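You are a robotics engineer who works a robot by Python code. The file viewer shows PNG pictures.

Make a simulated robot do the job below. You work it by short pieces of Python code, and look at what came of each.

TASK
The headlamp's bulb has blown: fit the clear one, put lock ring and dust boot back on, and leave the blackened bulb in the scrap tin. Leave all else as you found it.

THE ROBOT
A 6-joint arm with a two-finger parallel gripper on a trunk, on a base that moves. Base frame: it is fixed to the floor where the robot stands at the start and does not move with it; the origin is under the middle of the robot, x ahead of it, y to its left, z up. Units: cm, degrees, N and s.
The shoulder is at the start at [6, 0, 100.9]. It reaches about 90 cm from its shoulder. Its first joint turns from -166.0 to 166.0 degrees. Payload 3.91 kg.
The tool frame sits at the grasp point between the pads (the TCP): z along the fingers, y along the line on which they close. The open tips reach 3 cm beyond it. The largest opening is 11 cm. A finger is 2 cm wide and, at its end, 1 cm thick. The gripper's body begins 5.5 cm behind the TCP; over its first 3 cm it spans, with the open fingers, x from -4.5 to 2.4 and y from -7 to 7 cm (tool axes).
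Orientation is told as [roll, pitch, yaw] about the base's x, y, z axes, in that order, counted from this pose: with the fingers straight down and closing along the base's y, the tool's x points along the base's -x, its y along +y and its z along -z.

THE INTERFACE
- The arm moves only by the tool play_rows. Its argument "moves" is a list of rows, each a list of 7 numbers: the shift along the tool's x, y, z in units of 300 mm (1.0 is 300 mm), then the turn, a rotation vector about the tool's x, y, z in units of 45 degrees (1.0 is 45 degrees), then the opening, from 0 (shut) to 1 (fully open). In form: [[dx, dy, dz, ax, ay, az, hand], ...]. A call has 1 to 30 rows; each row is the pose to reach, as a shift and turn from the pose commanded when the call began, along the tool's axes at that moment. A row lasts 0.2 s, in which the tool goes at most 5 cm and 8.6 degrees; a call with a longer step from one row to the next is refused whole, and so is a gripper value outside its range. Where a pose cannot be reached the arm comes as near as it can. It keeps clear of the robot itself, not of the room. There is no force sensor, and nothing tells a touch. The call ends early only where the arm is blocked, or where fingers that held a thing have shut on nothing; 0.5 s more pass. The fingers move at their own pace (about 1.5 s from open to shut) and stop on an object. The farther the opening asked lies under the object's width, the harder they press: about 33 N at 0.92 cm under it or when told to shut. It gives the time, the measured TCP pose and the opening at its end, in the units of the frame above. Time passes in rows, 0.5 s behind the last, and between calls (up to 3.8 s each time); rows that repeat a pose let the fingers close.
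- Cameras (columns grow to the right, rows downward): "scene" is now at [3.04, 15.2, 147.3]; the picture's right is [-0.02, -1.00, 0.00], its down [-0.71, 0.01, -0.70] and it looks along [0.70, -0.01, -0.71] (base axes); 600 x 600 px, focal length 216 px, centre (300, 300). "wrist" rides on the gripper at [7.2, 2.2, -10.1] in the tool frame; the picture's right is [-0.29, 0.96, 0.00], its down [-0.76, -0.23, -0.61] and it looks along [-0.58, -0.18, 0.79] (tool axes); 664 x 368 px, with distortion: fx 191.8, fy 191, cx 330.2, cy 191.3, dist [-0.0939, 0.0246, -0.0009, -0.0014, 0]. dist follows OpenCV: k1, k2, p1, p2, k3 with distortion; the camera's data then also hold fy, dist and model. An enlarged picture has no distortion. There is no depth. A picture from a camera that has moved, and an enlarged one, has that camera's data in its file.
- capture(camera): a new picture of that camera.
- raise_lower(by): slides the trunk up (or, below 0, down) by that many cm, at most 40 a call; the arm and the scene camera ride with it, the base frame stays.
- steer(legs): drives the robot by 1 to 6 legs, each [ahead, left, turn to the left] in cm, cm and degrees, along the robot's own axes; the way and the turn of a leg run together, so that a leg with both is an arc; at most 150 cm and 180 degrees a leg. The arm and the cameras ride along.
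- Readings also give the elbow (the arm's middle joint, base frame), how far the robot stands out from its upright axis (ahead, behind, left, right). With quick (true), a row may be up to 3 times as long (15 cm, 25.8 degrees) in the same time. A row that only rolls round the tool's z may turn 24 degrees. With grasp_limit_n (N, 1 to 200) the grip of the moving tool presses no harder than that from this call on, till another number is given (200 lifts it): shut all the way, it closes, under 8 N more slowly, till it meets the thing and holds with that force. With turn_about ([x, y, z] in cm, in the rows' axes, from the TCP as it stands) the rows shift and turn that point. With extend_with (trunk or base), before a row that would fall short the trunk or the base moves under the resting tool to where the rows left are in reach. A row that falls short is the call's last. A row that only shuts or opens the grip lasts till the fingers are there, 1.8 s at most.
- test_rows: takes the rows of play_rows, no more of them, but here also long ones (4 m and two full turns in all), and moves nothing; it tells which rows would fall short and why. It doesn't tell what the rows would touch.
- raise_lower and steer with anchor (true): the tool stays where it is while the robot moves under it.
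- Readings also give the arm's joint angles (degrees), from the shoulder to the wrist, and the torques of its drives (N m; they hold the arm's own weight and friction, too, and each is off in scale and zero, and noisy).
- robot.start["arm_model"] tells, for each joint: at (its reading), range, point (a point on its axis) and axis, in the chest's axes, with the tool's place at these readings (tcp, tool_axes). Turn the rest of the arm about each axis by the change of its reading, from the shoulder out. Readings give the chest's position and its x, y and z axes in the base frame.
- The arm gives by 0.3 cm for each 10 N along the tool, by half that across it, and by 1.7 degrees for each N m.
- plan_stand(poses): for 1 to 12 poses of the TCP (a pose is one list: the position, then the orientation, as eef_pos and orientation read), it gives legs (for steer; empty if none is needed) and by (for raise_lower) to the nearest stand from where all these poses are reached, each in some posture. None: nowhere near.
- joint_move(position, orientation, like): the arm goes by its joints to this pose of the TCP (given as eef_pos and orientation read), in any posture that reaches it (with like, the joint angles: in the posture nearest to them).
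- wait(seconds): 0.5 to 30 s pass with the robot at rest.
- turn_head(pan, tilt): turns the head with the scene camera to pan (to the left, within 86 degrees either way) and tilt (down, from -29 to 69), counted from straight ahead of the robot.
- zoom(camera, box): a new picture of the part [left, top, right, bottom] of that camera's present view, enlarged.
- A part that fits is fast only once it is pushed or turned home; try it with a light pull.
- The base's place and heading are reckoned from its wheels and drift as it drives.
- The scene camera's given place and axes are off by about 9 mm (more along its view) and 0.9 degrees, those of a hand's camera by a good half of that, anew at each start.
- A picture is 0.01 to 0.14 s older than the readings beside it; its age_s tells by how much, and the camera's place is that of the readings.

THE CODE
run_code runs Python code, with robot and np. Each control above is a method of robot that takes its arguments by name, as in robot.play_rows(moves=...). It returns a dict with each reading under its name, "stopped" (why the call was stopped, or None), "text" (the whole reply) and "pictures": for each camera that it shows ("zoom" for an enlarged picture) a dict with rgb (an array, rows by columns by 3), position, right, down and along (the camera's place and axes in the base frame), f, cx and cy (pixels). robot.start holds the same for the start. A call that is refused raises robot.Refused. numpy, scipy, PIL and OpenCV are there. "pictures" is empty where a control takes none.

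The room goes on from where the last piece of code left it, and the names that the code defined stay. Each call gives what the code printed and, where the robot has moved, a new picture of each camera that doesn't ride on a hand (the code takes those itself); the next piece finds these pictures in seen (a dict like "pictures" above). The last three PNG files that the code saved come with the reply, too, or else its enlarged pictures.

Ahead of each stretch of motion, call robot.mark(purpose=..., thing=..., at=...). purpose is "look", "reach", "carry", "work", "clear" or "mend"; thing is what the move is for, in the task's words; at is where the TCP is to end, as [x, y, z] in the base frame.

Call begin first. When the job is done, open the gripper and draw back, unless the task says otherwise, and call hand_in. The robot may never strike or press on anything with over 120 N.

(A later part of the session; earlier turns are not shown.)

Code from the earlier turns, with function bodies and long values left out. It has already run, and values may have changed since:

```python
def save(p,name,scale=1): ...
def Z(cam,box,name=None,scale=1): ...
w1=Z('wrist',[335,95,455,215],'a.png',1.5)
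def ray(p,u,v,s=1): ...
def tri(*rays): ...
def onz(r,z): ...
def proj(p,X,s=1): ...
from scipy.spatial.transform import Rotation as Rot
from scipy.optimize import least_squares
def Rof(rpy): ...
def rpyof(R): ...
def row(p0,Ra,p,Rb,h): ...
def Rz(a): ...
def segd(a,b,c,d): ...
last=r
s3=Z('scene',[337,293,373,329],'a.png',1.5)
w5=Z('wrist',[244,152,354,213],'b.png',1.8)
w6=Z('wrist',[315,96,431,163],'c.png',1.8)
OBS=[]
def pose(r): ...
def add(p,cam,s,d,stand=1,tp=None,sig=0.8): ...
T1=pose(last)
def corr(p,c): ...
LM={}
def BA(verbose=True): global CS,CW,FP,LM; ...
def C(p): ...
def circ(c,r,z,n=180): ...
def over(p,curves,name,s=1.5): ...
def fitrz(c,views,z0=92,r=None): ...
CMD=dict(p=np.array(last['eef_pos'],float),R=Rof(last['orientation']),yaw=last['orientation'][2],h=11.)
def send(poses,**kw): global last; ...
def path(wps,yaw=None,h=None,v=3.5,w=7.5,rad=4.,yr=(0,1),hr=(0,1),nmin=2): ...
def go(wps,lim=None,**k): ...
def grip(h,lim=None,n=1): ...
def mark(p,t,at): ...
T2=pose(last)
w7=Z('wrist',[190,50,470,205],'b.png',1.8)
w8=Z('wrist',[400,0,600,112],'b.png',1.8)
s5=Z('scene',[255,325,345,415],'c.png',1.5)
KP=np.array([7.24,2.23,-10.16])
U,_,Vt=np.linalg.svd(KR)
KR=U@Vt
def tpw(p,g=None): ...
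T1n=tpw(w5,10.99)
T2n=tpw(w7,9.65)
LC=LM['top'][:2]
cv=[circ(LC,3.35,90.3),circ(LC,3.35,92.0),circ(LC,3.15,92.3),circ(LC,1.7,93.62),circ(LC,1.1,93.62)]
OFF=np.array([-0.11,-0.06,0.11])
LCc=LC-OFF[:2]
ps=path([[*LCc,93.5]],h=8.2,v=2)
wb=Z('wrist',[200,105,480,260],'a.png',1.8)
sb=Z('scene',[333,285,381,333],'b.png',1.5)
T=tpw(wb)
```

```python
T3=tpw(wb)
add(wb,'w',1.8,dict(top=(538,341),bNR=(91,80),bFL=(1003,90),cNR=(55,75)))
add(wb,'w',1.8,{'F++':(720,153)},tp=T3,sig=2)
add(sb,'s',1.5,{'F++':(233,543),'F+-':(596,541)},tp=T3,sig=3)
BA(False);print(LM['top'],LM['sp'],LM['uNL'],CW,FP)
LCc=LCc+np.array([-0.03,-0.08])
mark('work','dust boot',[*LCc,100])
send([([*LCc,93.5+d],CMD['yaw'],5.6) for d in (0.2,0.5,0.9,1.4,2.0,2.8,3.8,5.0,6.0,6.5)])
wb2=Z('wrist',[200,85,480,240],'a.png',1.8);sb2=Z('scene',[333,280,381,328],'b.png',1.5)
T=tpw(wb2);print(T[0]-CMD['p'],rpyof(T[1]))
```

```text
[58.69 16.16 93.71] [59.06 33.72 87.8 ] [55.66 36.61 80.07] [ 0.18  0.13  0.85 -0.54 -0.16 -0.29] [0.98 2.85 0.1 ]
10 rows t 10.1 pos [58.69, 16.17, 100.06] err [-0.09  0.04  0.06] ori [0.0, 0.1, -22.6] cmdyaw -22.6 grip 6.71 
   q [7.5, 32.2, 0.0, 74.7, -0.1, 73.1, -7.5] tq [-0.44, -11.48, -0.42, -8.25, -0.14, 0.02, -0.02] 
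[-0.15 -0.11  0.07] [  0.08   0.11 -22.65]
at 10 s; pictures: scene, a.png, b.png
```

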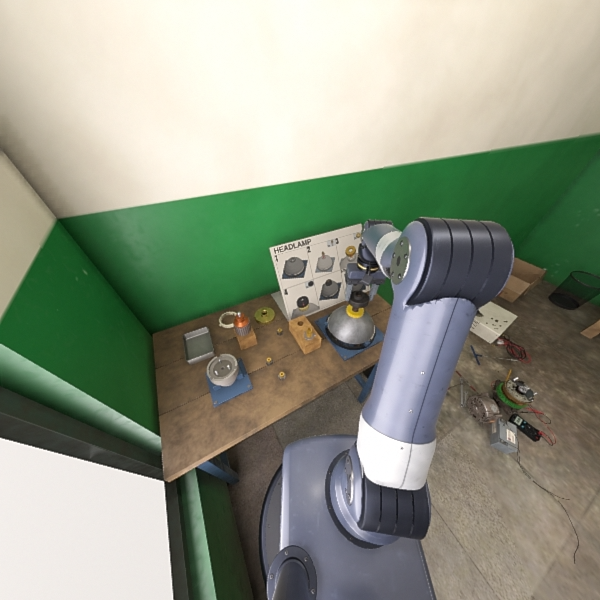

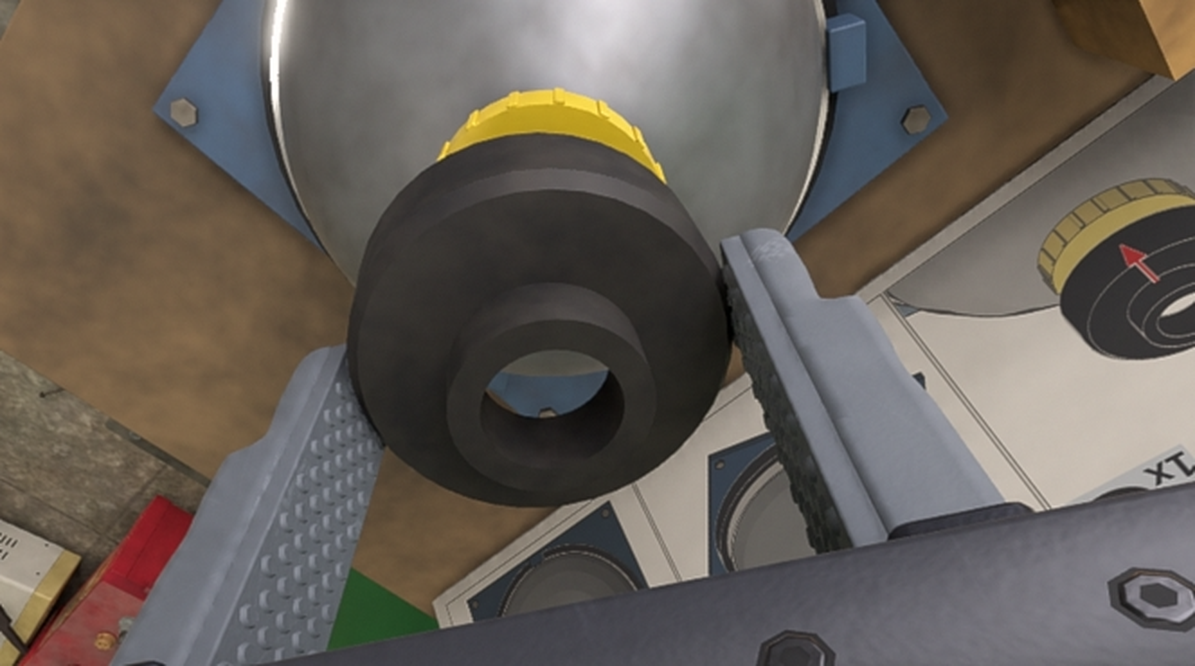

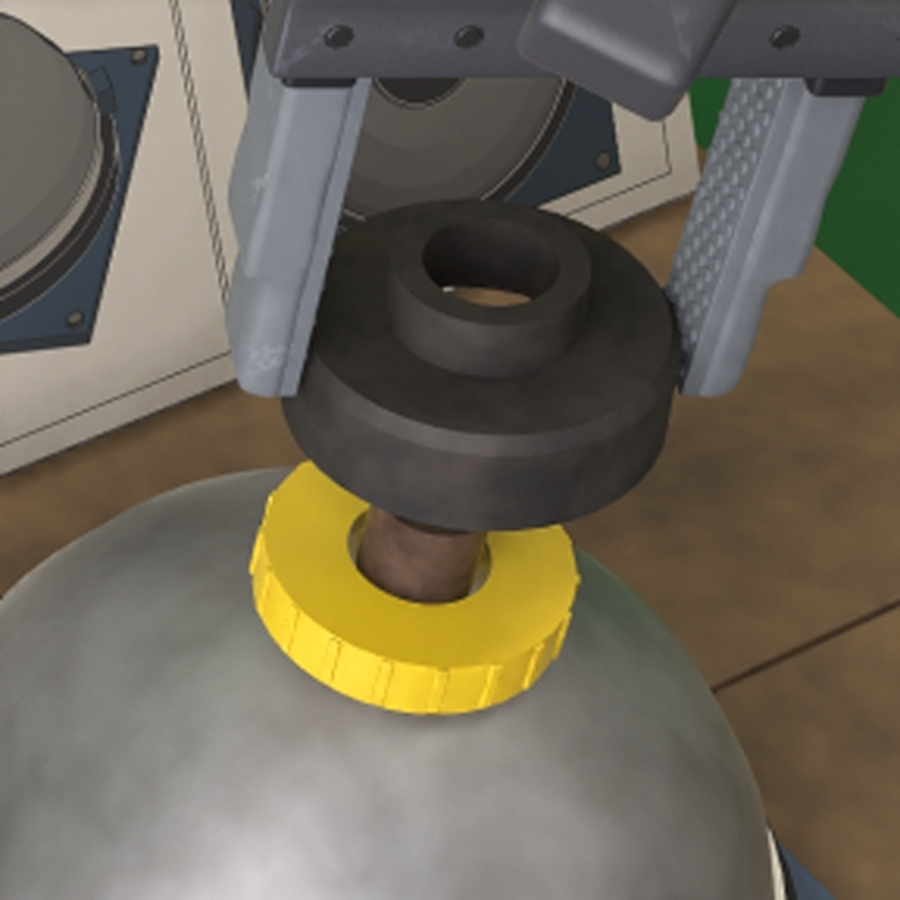

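```python
def fitobj(views,x0,tilt=True,extra=None):
    """views: (pic,scale,[(r,z,pts)]) ; returns centre and rotation"""
    def f(x):
        R=Rot.from_rotvec([x[3],x[4],0],degrees=True).as_matrix();res=[]
        for p,s,cs in views:
            q=C(p)
            for r,z,pts in cs:
                for u,v in pts:
                    o,d=ray(q,u,v,s);o=R.T@(o-x[:3]);d=R.T@d
                    res.append((np.linalg.norm(onz((o,d),z)[:2])-r)*(1 if p['rgb'].shape[0]!=600 else .4))
        res+=[x[3]*(1e-4 if tilt else 10),x[4]*(1e-4 if tilt else 10)]
        if extra: res+=extra(x)
        return res
    s=least_squares(f,[*x0,0,0]);return s.x,np.sqrt(np.mean(s.fun**2)).round(3)
v1=(wb2,1.8,[(1.18,0,[(481,408),(625,405),(552,349),(552,468)]),(1.7,0,[(447,410),(656,400),(552,319)]),(3.38,-3.29,[(550,133),(440,161),(660,181)]),(3.38,-1.56,[(550,168),(348,350),(732,320)]),(3.15,-1.25,[(550,189),(545,507)])])
v2=(sb2,1.5,[(1.18,0,[(423,258),(559,264),(488,216),(495,306)]),(3.38,-3.29,[(490,531),(380,503),(600,512)]),(3.38,-1.56,[(490,455)]),(3.15,-1.25,[(490,432),(470,200)])])
v0=(wb,1.8,[(1.18,0,[(462,341),(614,341),(538,279),(540,403)]),(1.7,0,[(427,335),(649,335),(538,246)]),(3.38,-3.29,[(540,52),(430,84),(660,92)]),(3.38,-1.56,[(540,88),(336,265),(743,260)]),(3.15,-1.25,[(540,110),(545,443)])])
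x,e=fitobj([v0],[*LC,93.7]);print('seated',x,e,T3[1].T@(x[:3]-T3[0]))
for vs in ([v1],[v1,v2]):
    x,e=fitobj(vs,[*LC,99.7]);print(x,e,T[1].T@(x[:3]-T[0]))
```

```text
seated [58.74 16.12 93.69 -0.46 -0.08] 0.018 [ 0.09  0.02 -0.13]
[58.79 16.17 99.48 -4.41  4.41] 0.014 [-0.09  0.2   0.59]
[58.79 16.18 99.5  -4.53  4.76] 0.021 [-0.09  0.21  0.57]
at 10 s; pictures: none, as the robot has not moved
```

```python
BP=np.array([48.4,40.0])
mark('carry','dust boot',[*BP,84.05])
go([[57.5,19,101],[*BP,97],[*BP,85.2]],yaw=-100,yr=(0,0.88),rad=[3,8],v=3.2)
go([[*BP,84.05]],v=0.8)
wb3=Z('wrist',[200,85,480,240],'a.png',1.8);sb3=Z('scene',[270,345,340,415],'b.png',1.5)
sr=Z('scene',[337,294,373,330],'c.png',1.5)
T=tpw(wb3);print(T[0]-CMD['p'],rpyof(T[1]))
```

```text
14 rows t 13.5 pos [48.28, 40.19, 85.48] err [-0.12  0.19  0.28] ori [0.1, 0.1, -100.0] cmdyaw -100.0 grip 6.71 
   q [-22.1, 26.8, 0.0, 116.9, 0.1, 36.2, 99.3] tq [0.08, -8.22, -0.39, -5.18, -0.08, 0.12, -0.09] 
2 rows t 14.3 pos [48.29, 40.2, 84.34] err [-0.11  0.2   0.29] ori [0.3, 0.1, -99.8] cmdyaw -100.0 grip 6.7 
   q [-22.2, 28.5, 0.0, 117.4, 0.1, 33.8, 99.4] tq [-0.32, -7.41, -0.51, -4.48, -0.23, 0.03, -0.06] 
[-0.24  0.34  0.16] [  0.36   0.06 -99.96]
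at 14 s; pictures: scene, a.png, b.png, c.png
```

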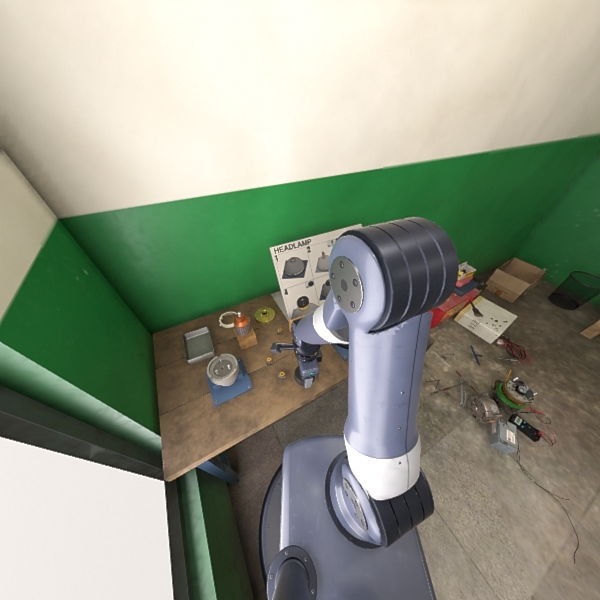

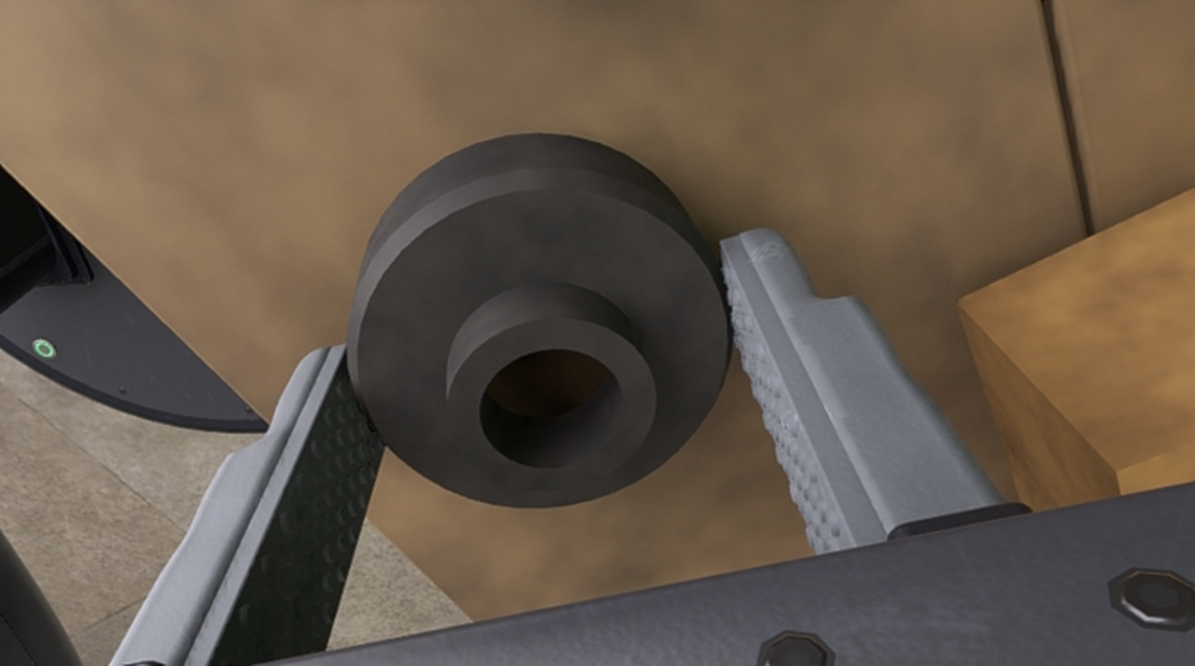

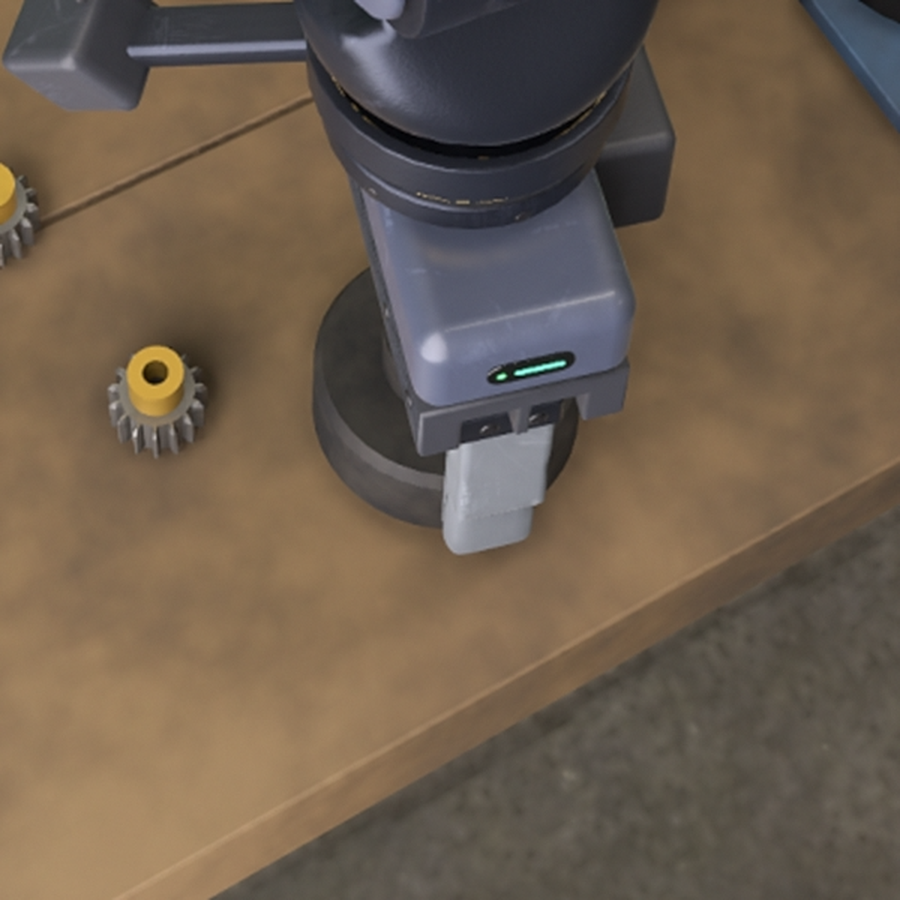

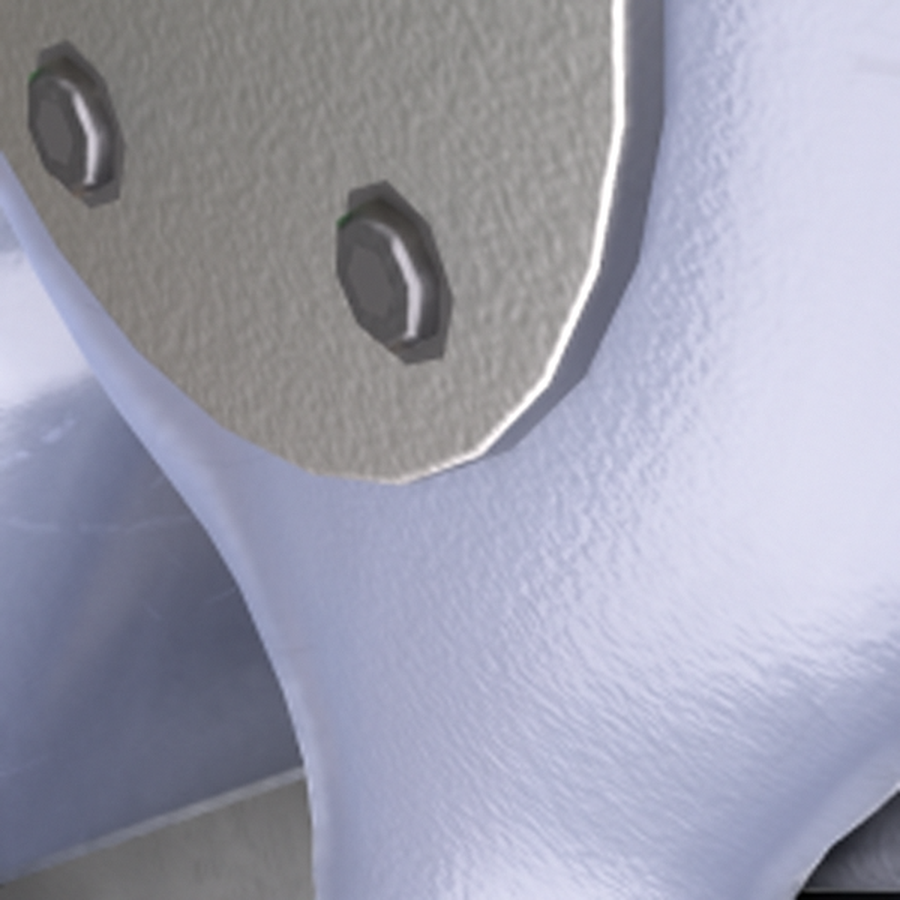

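```python
LC=LM['top'][:2]
print('ring top',fitrz(LC,[(sb2,1.5,[(420,668),(300,612),(540,635),(268,510),(575,570)]),(wb2,1.8,[(540,105),(480,122),(625,135)])]))
print('ring bot',fitrz(LC,[(sb2,1.5,[(415,713),(345,693),(530,686)]),(wb2,1.8,[(540,90)])]))
print('ring hole',fitrz(LC,[(sb2,1.5,[(347,548),(493,565),(425,603)])]))
mark('clear','dust boot',[*BP,92])
grip(8.4)
mark('reach','lock ring',[*LCc,93])
go([[*BP,99.5],[*LCc,101.5],[*LCc,97.5]],yaw=-192,yr=(0.12,0.93),rad=[9,3],v=3.5)
wr1=Z('wrist',[200,85,480,240],'a.png',1.8);sr1=Z('scene',[333,282,381,330],'b.png',1.5)
T=tpw(wr1);print(T[0]-CMD['p'],rpyof(T[1]))
sb4=Z('scene',[285,352,325,392],'c.png',1.5)
```

```text
ring top (array([ 2.85, 92.04]), np.float64(0.107))
ring bot (array([ 2.89, 90.81]), np.float64(0.02))
ring hole (array([ 1.36, 92.16]), np.float64(0.014))
1 rows t 15.1 pos [48.27, 40.16, 84.28] err [-0.13  0.16  0.23] ori [-0.2, 0.1, -99.9] cmdyaw -100.0 grip 8.4 
   q [-22.0, 28.9, 0.0, 117.1, 0.3, 34.2, 99.1] tq [-0.23, -8.24, -0.53, -4.68, -0.08, 0.11, -0.1] 
18 rows t 19.1 pos [58.69, 16.18, 97.65] err [-0.09  0.05  0.15] ori [0.0, -0.3, 168.2] cmdyaw -192.0 grip 8.4 
   q [7.5, 33.8, 0.0, 76.8, 0.0, 69.6, 161.7] tq [0.16, -11.19, -0.41, -8.11, -0.16, -0.02, -0.14] 
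[-0.19  0.15  0.02] [  0.07  -0.27 168.06]
at 19 s; pictures: scene, a.png, b.png, c.png
```

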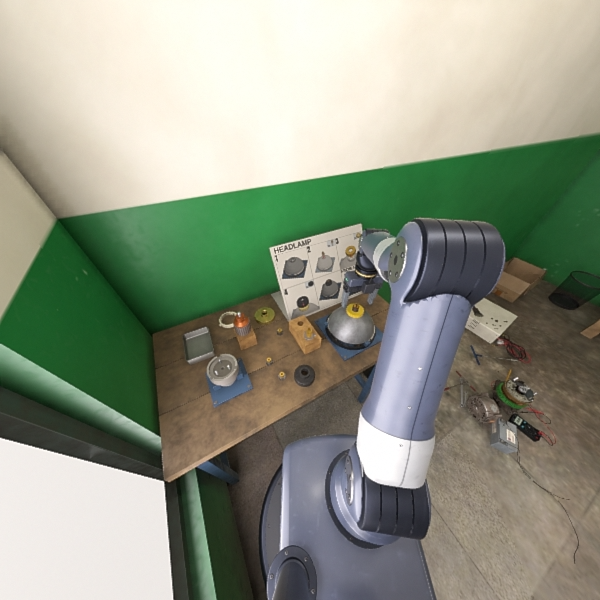

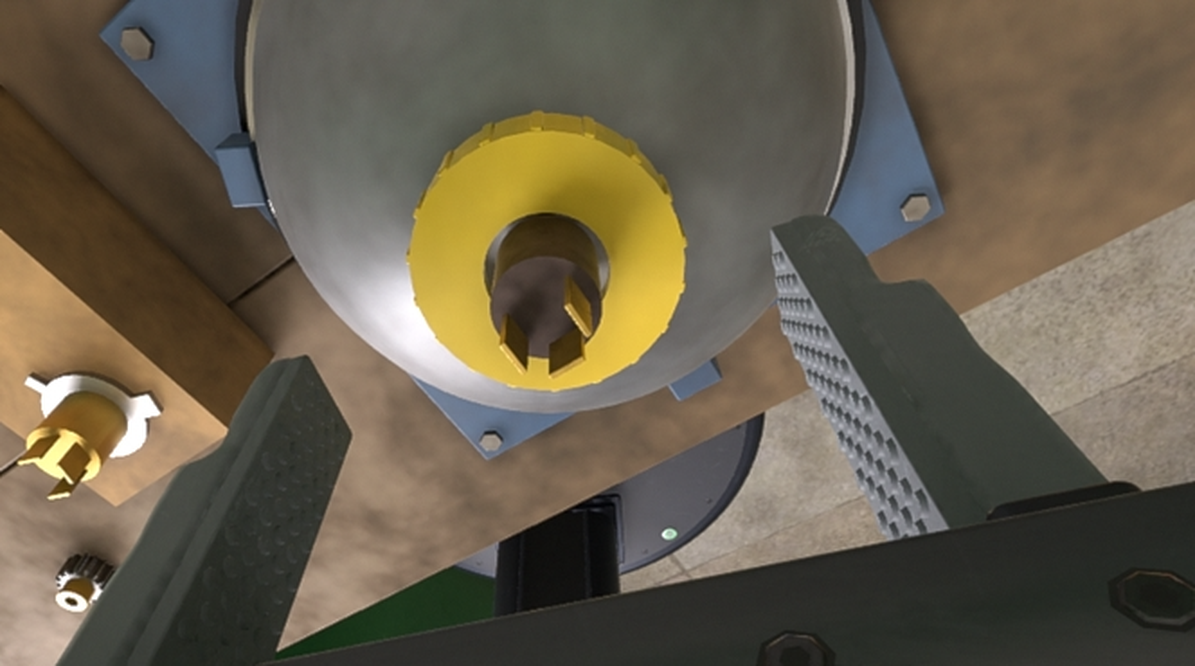

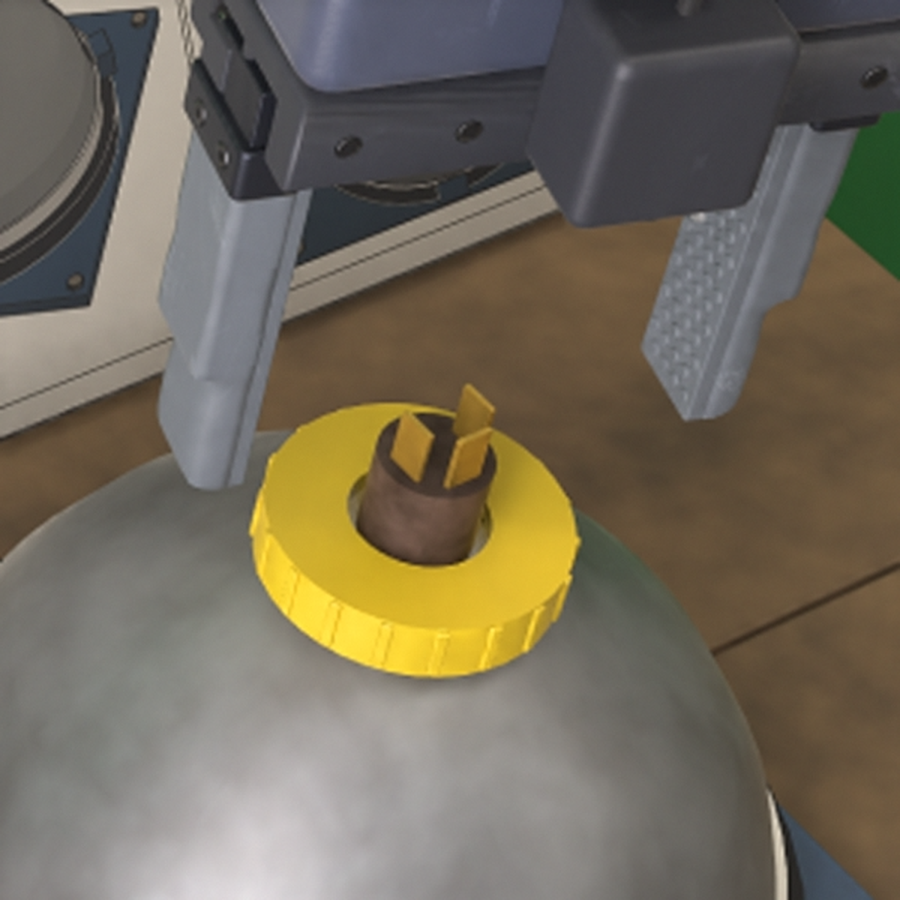

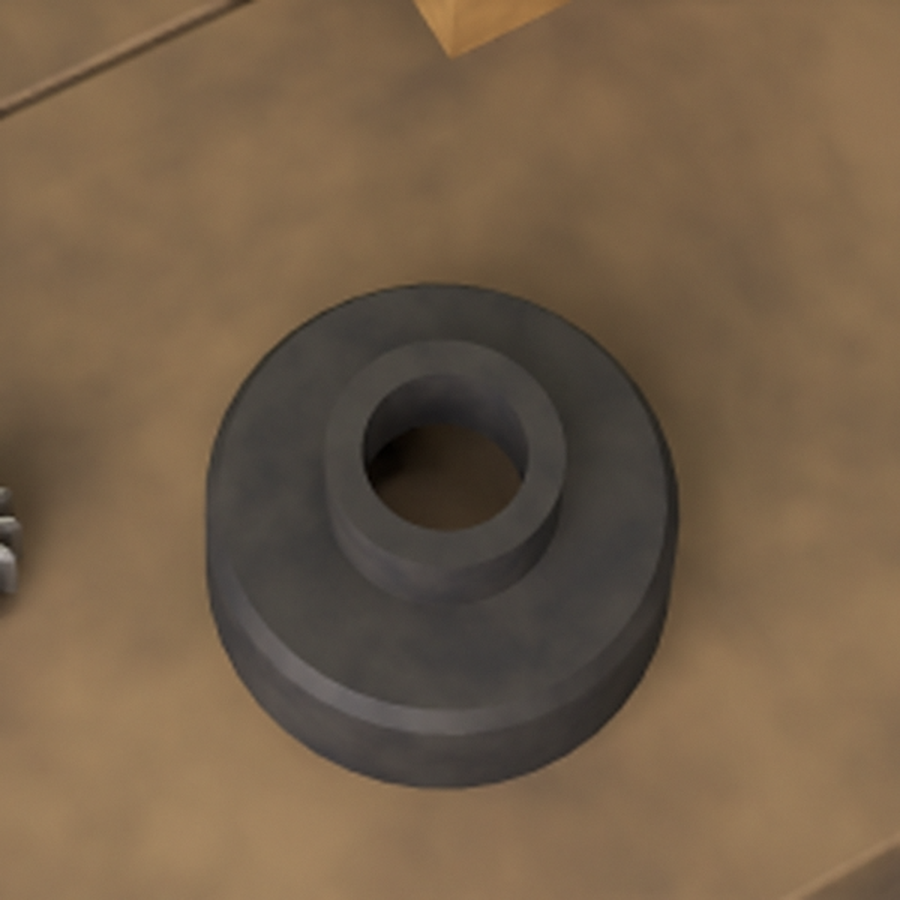

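```python
T4=tpw(wr1,8.4)
add(wr1,'w',1.8,dict(bFL=(137,43),bNR=(914,208),bNL=(491,440),cNR=(943,212),cNL=(487,460),top=(546,306),tNR=(227,428),tNL=(118,505)))
add(wr1,'w',1.8,{'F++':(770,230),'F+-':(306,355),'F--':(352,435)},tp=T4,sig=2)
add(sr1,'s',1.5,{'F--':(244,485),'F-+':(688,420),'F++':(643,350)},tp=T4,sig=3)
add(sr1,'s',1.5,dict(top=(437,453)))
add(wb2,'w',1.8,dict(bNR=(183,112),bFL=(916,119),cNR=(152,108)))
BA()
LC=LM['top'][:2]
print('ring top',fitrz(LC,[(sr1,1.5,[(420,629),(300,573),(540,597),(380,402),(575,530)]),(wr1,1.8,[(555,130),(411,260),(685,262),(550,391),(470,155),(620,157)])]))
print('ring bot',fitrz(LC,[(sr1,1.5,[(415,676),(345,655),(530,649)]),(wr1,1.8,[(560,113),(510,116)])]))
print('ring hole',fitrz(LC,[(sr1,1.5,[(347,510),(493,527),(425,565)]),(wr1,1.8,[(484,270),(609,270),(545,213)])]))
cv=[circ(LC,2.9,90.8),circ(LC,2.9,92.1),circ(LC,1.35,92.1),circ(LC,1.1,LM['top'][2])]
over(wr1,cv,'a.png',1.8);over(sr1,cv,'b.png')
```

```text
cs [ 0.39  0.2  -0.82  0.64  0.43 -0.72] [0.08 0.16 0.16 0.07 0.06 0.05] 
cw [ 0.18  0.14  0.8  -0.48 -0.16 -0.33] [0.01 0.12 0.16 0.03 0.03 0.06] 
od [-0.03  0.21 -0.06] fp [0.98 2.86 0.12] rms 0.8335433860442999
bFL [66.91 26.03 81.13] [0.02 0.02 0.2 ]
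bFR [68.64  7.91 81.13] [0.04 0.03 0.2 ]
bNL [48.8  24.39 81.13] [0.03 0.02 0.2 ]
bNR [50.45  6.25 81.15] [0.02 0.02 0.2 ]
cNL [47.87 25.19 80.84] [0.03 0.02 0.2 ]
cNR [49.69  5.37 80.86] [0.02 0.02 0.2 ]
hole [65.15 34.36 85.46] [0.03 0.03 0.2 ]
sp [59.02 33.76 87.8 ] [0.03 0.02 0.2 ]
tFL [67.96 37.81 85.45] [0.03 0.03 0.2 ]
tFR [68.56 31.45 85.44] [0.03 0.03 0.2 ]
tNL [55.6  36.64 85.45] [0.03 0.03 0.2 ]
tNR [56.22 30.3  85.43] [0.02 0.02 0.2 ]
top [58.71 16.15 93.65] [0.01 0.01 0.2 ]
uNL [55.6  36.64 80.06] [0.03 0.02 0.2 ]
uNR [56.23 30.28 80.07] [0.02 0.02 0.2 ]
out 92 w bNR [ 2.87 -1.18]
out 108 w cNR [2.53 0.97]
ring top (array([ 2.87, 92.06]), np.float64(0.11))
ring bot (array([ 2.86, 90.68]), np.float64(0.05))
ring hole (array([ 1.33, 92.06]), np.float64(0.049))
at 19 s; pictures: a.png, b.png
```

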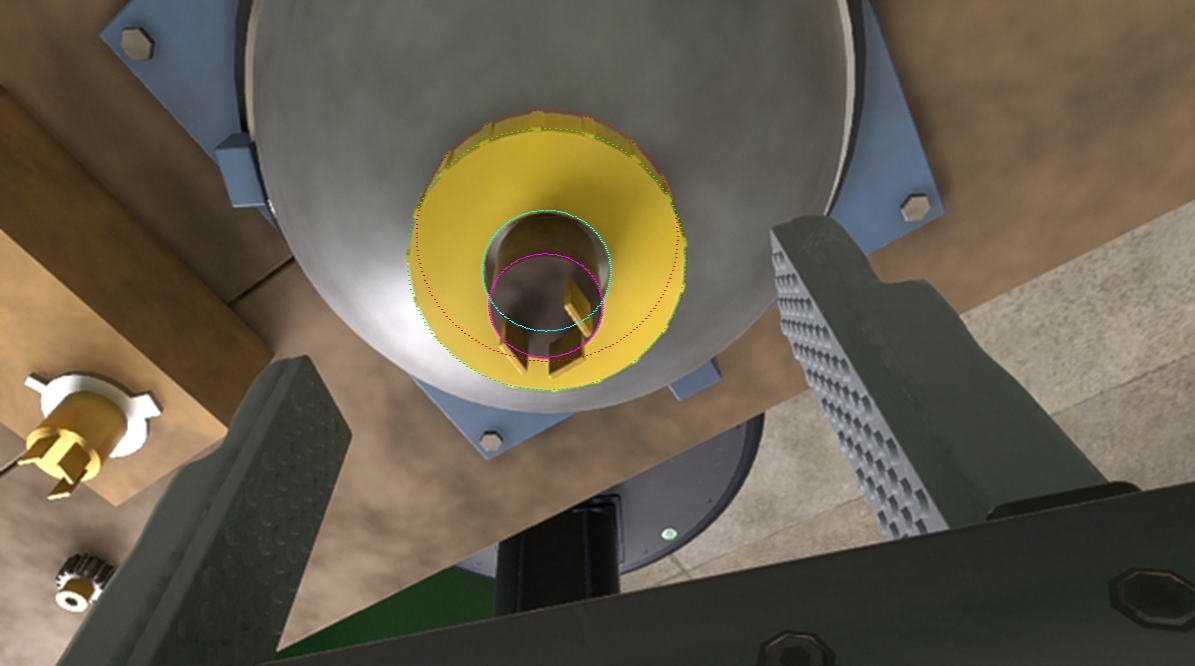

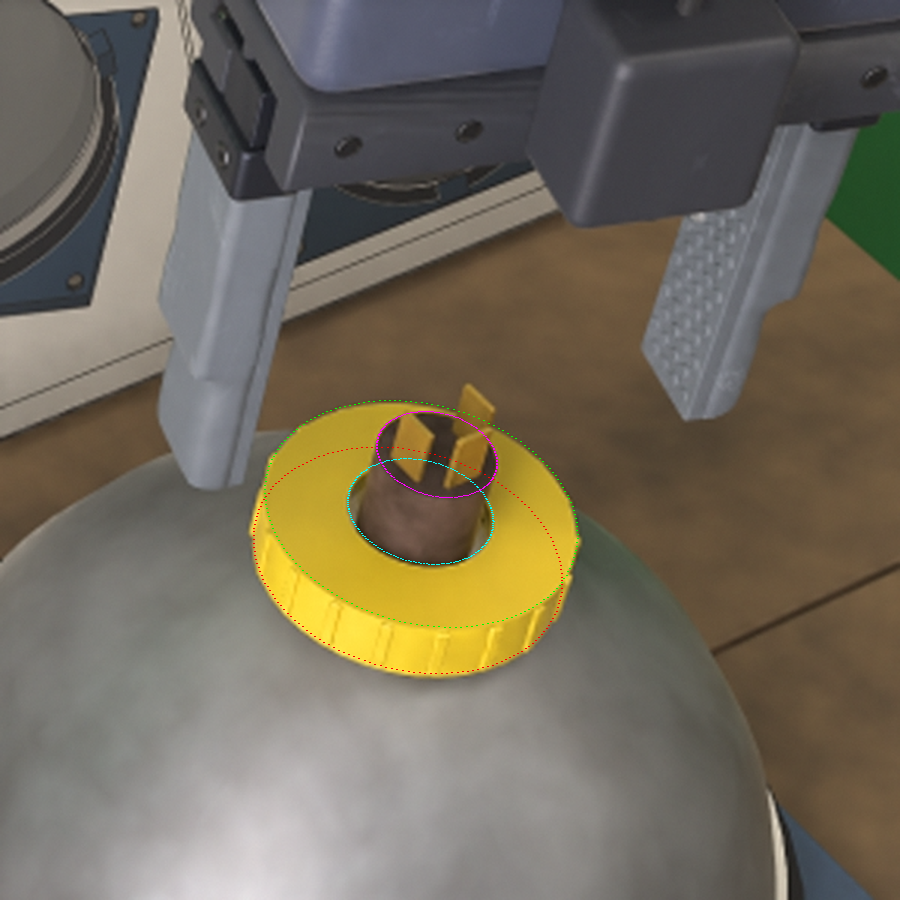

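```python
LCc=np.array([58.86,16.06]);ZR=93.62
ps=path([[*LCc,ZR]],h=7.2,v=2)
send(ps+[(ps[-1][0],ps[-1][1],4.6)])
WB=[240,130,420,230]
wr2=Z('wrist',WB,'a.png',1.8)
T=tpw(wr2);print(T[0]-CMD['p'],rpyof(T[1]))
mark('work','lock ring',[*LCc,ZR+.3])
go([[*LCc,ZR+0.05]],yaw=-142,w=8.3)
wr3=Z('wrist',WB,'b.png',1.8);sr2=Z('scene',[333,282,381,330],'c.png',1.5)
T=tpw(wr3);print(T[0]-CMD['p'],rpyof(T[1]))
```

```text
5 rows t 20.8 pos [58.65, 16.14, 93.8] err [-0.21  0.08  0.18] ori [0.1, 0.2, 168.2] cmdyaw -192.0 grip 5.69 
   q [7.5, 36.6, 0.0, 79.7, 0.0, 63.5, 161.7] tq [-0.15, -11.61, -0.56, -8.0, -0.19, -0.03, -0.05] 
[-0.25  0.14  0.08] [  0.12   0.03 168.16]
9 rows t 22.9 pos [58.65, 16.15, 93.85] err [-0.21  0.09  0.18] ori [0.2, 0.0, -142.2] cmdyaw -142.0 grip 5.69 
   q [7.5, 36.6, 0.0, 79.6, -0.1, 63.6, 112.1] tq [0.61, -10.94, -0.42, -8.66, -0.45, -0.22, -0.16] 
[-0.32  0.07  0.15] [   0.17   -0.03 -142.21]
at 23 s; pictures: scene, a.png, b.png, c.png
```

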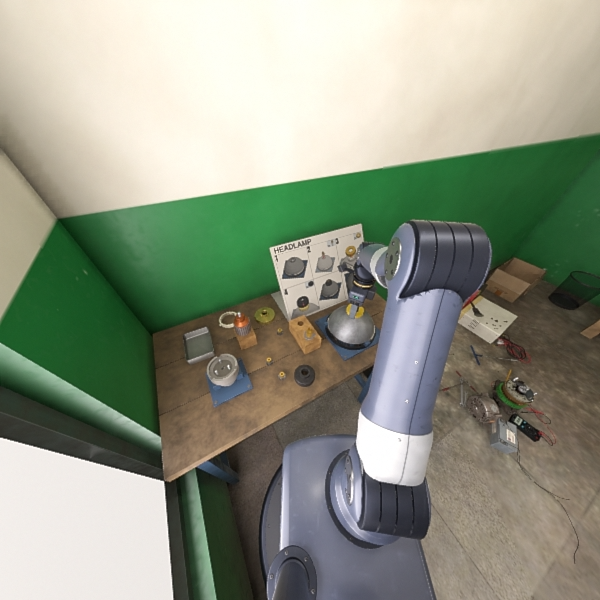

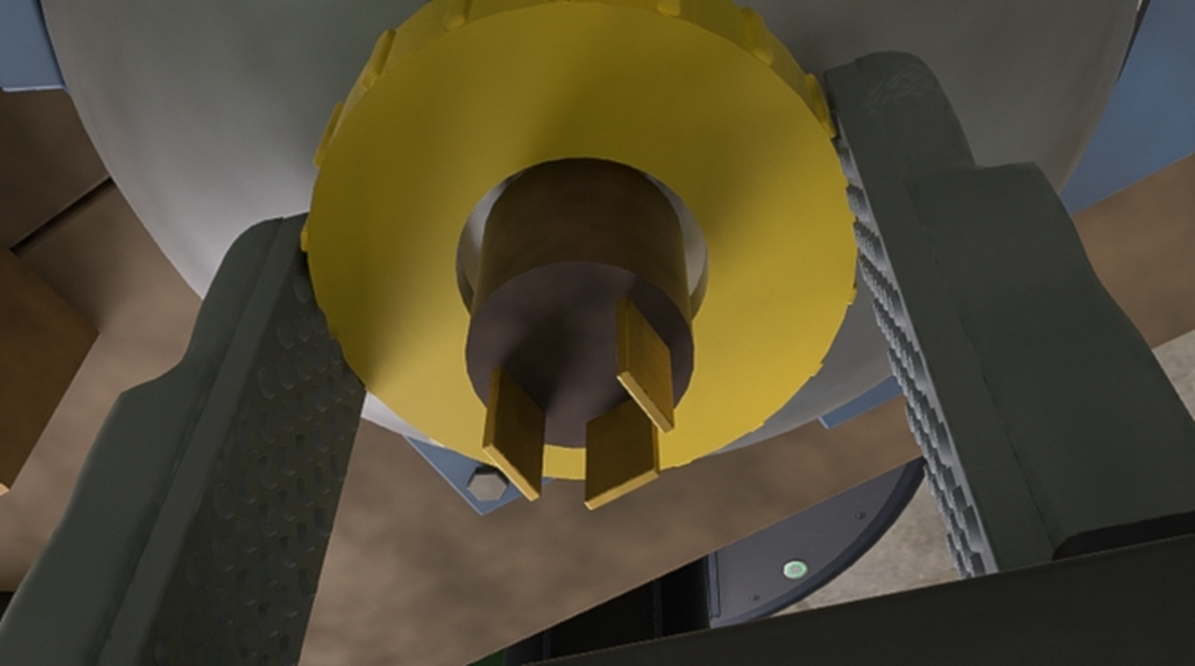

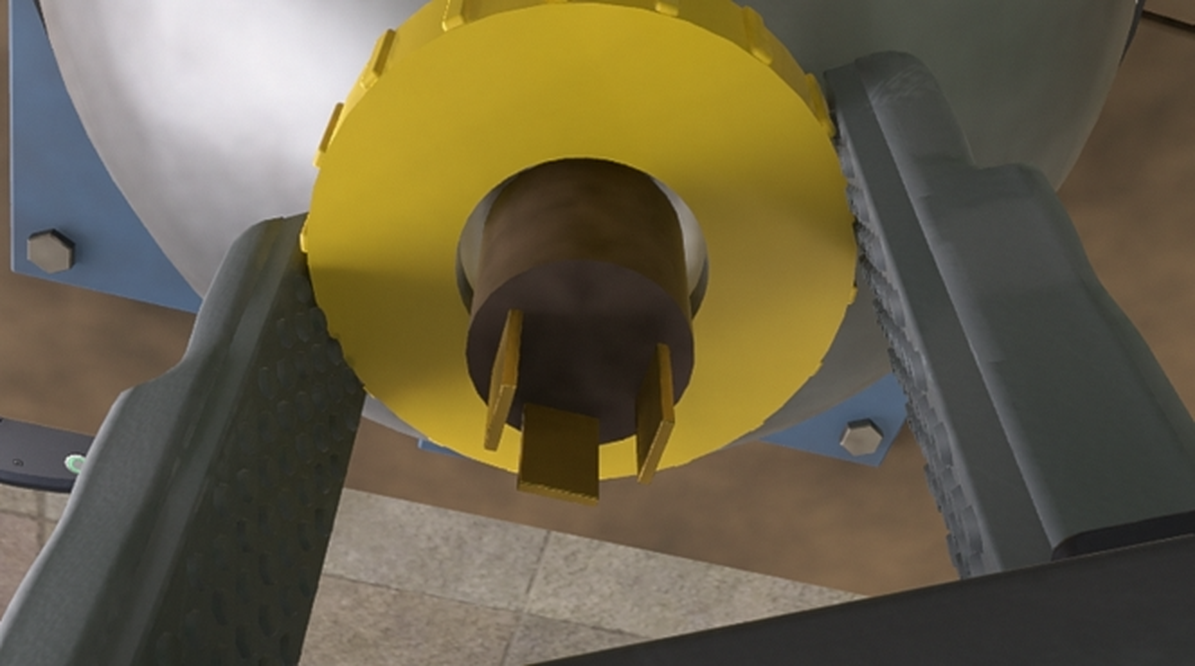

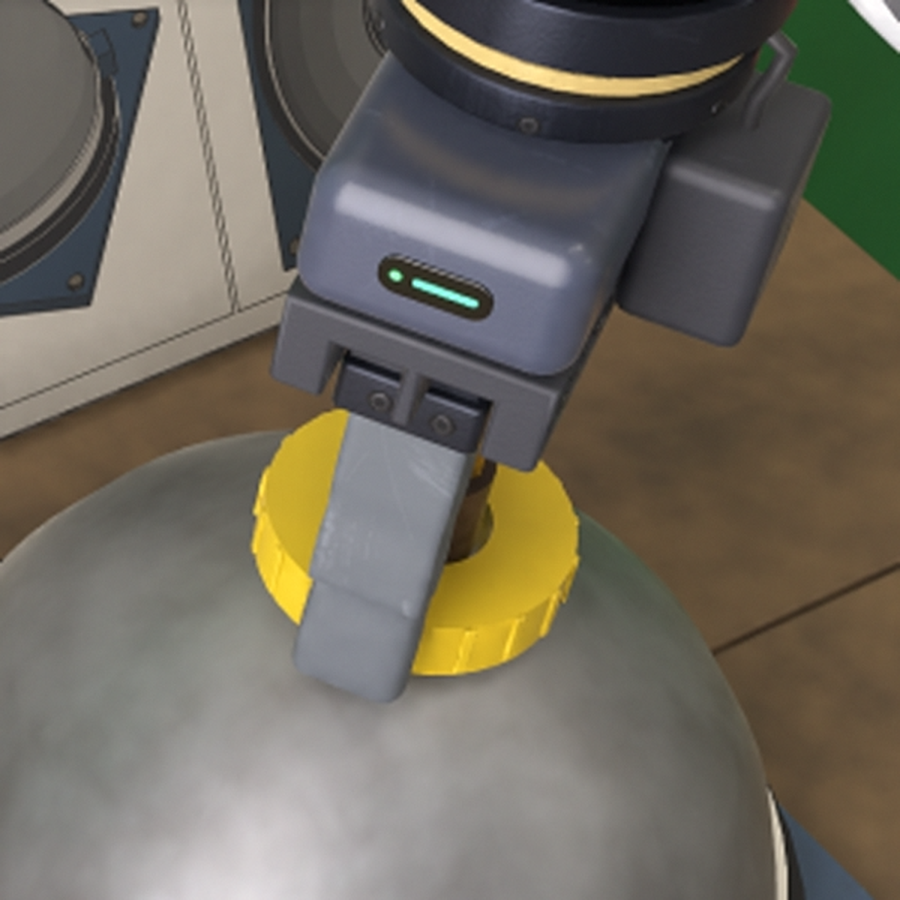

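```python
LCc=np.array([58.87,16.10])
try:
    go([[*LCc,ZR+0.33]],yaw=138,w=18)
except robot.Refused as e:
    print('refused',e)
wr4=Z('wrist',WB,'b.png',1.8);sr3=Z('scene',[333,282,381,330],'c.png',1.5)
T=tpw(wr4);print(T[0]-CMD['p'],rpyof(T[1]))
```

```text
18 rows t 26.7 pos [58.8, 16.19, 93.99] err [-0.07  0.09  0.04] ori [0.1, 0.0, 137.9] cmdyaw 138.0 grip 5.69 
   q [7.5, 36.5, 0.0, 79.4, -0.1, 64.2, -167.9] tq [0.98, -10.9, -0.47, -7.71, -0.47, 0.01, -0.04] 
[-0.24  0.18  0.04] [  0.25  -0.05 137.72]
at 27 s; pictures: scene, b.png, c.png
```

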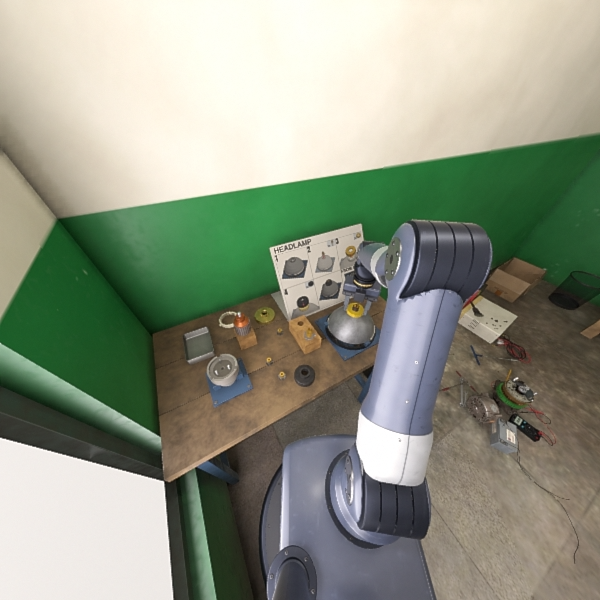

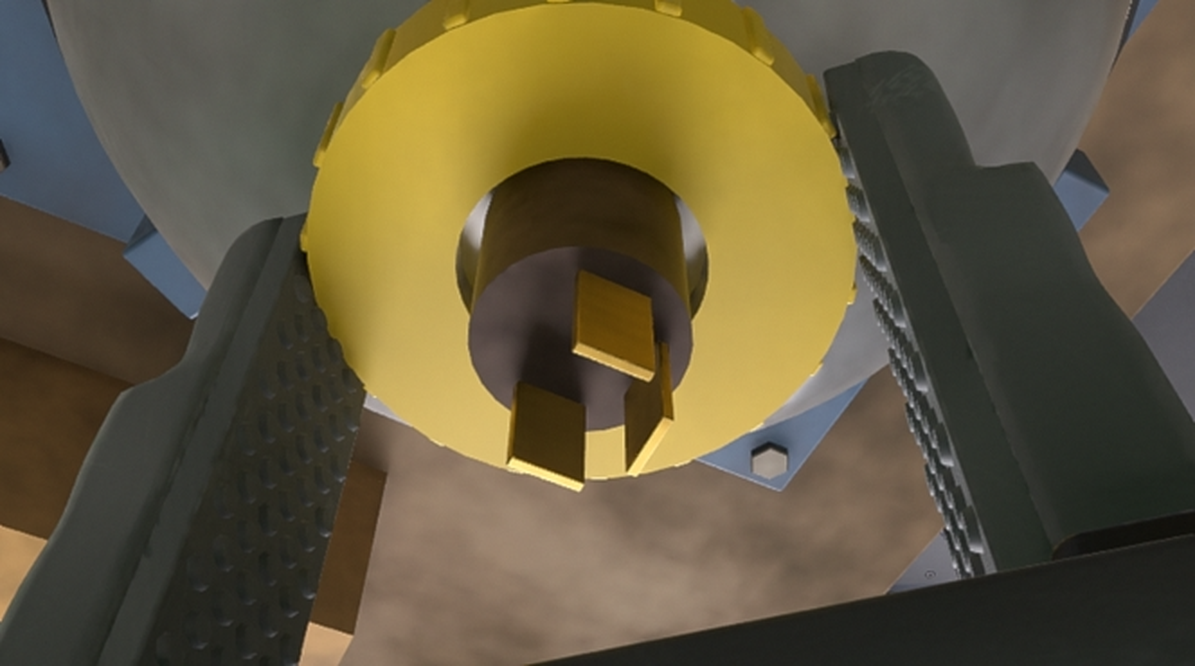

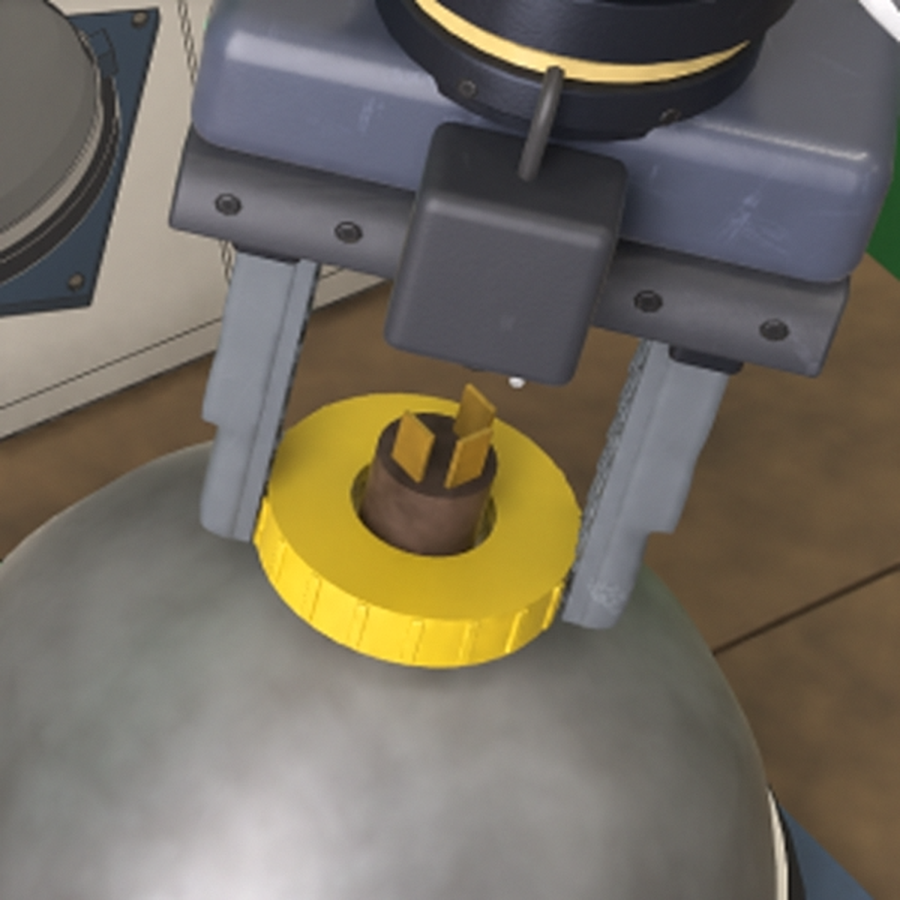

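```python
def relz(p,s,pts,r):
    T=tpw(p);x,e=fitobj([(p,s,[(r,0,pts)])],T[0],tilt=False,extra=lambda x:list((T[1].T@(x[:3]-T[0]))[:1]*3));return T[1].T@(x[:3]-T[0]),e
print(relz(wr2,1.8,[(580,261),(570,447),(466,355),(694,355)],1.1),relz(wr4,1.8,[(580,246),(595,430),(469,338),(693,338)],1.1))
LCc=np.array([58.88,16.14])
grip(7.2)
go([[*LCc,ZR+0.2]],yaw=-192,w=23)
grip(4.6)
wr5=Z('wrist',WB,'a.png',1.8)
ps=path([[*LCc,ZR+0.2+0.27]],yaw=138,w=18)
ps=[(p+[0,0,0.15*min(1,(i+1)/3)],y,h) for i,(p,y,h) in enumerate(ps)]
send(ps)
wr6=Z('wrist',WB,'b.png',1.8);sr4=Z('scene',[333,282,381,330],'c.png',1.5)
T=tpw(wr6);print(T[0]-CMD['p'],rpyof(T[1]))
```

```text
(array([0.  , 0.01, 0.14]), np.float64(0.003)) (array([0.  , 0.02, 0.41]), np.float64(0.002))
1 rows t 27.3 pos [58.75, 16.03, 94.0] err [-0.12 -0.07  0.05] ori [0.2, -0.1, 138.0] cmdyaw 138.0 grip 7.17 
   q [7.6, 36.6, 0.0, 79.2, -0.1, 64.3, -168.0] tq [-0.58, -11.94, -0.43, -7.85, -0.13, 0.08, -0.02] 
17 rows t 31.1 pos [58.73, 16.18, 93.96] err [-0.15  0.04  0.14] ori [0.1, 0.0, 167.8] cmdyaw -192.0 grip 7.17 
   q [7.5, 36.6, 0.0, 79.4, -0.1, 63.9, 162.2] tq [-0.43, -11.85, -0.34, -7.56, -0.15, -0.01, -0.13] 
1 rows t 31.9 pos [58.69, 16.2, 93.92] err [-0.19  0.06  0.1 ] ori [0.1, 0.0, 167.8] cmdyaw -192.0 grip 5.63 
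   q [7.5, 36.6, 0.0, 79.5, 0.0, 63.9, 162.1] tq [0.48, -11.52, -0.41, -8.24, -0.39, -0.03, -0.07] 
21 rows t 36.6 pos [58.69, 16.2, 94.33] err [-0.19  0.06  0.09] ori [0.2, -0.2, 138.0] cmdyaw 138.0 grip 5.63 
   q [7.4, 36.4, 0.0, 78.9, -0.3, 64.8, -167.8] tq [-0.58, -11.39, -0.61, -7.5, -0.14, 0.01, -0.04] 
[-0.13  0.09  0.13] [  0.36  -0.11 137.81]
at 37 s; pictures: scene, a.png, b.png, c.png
```

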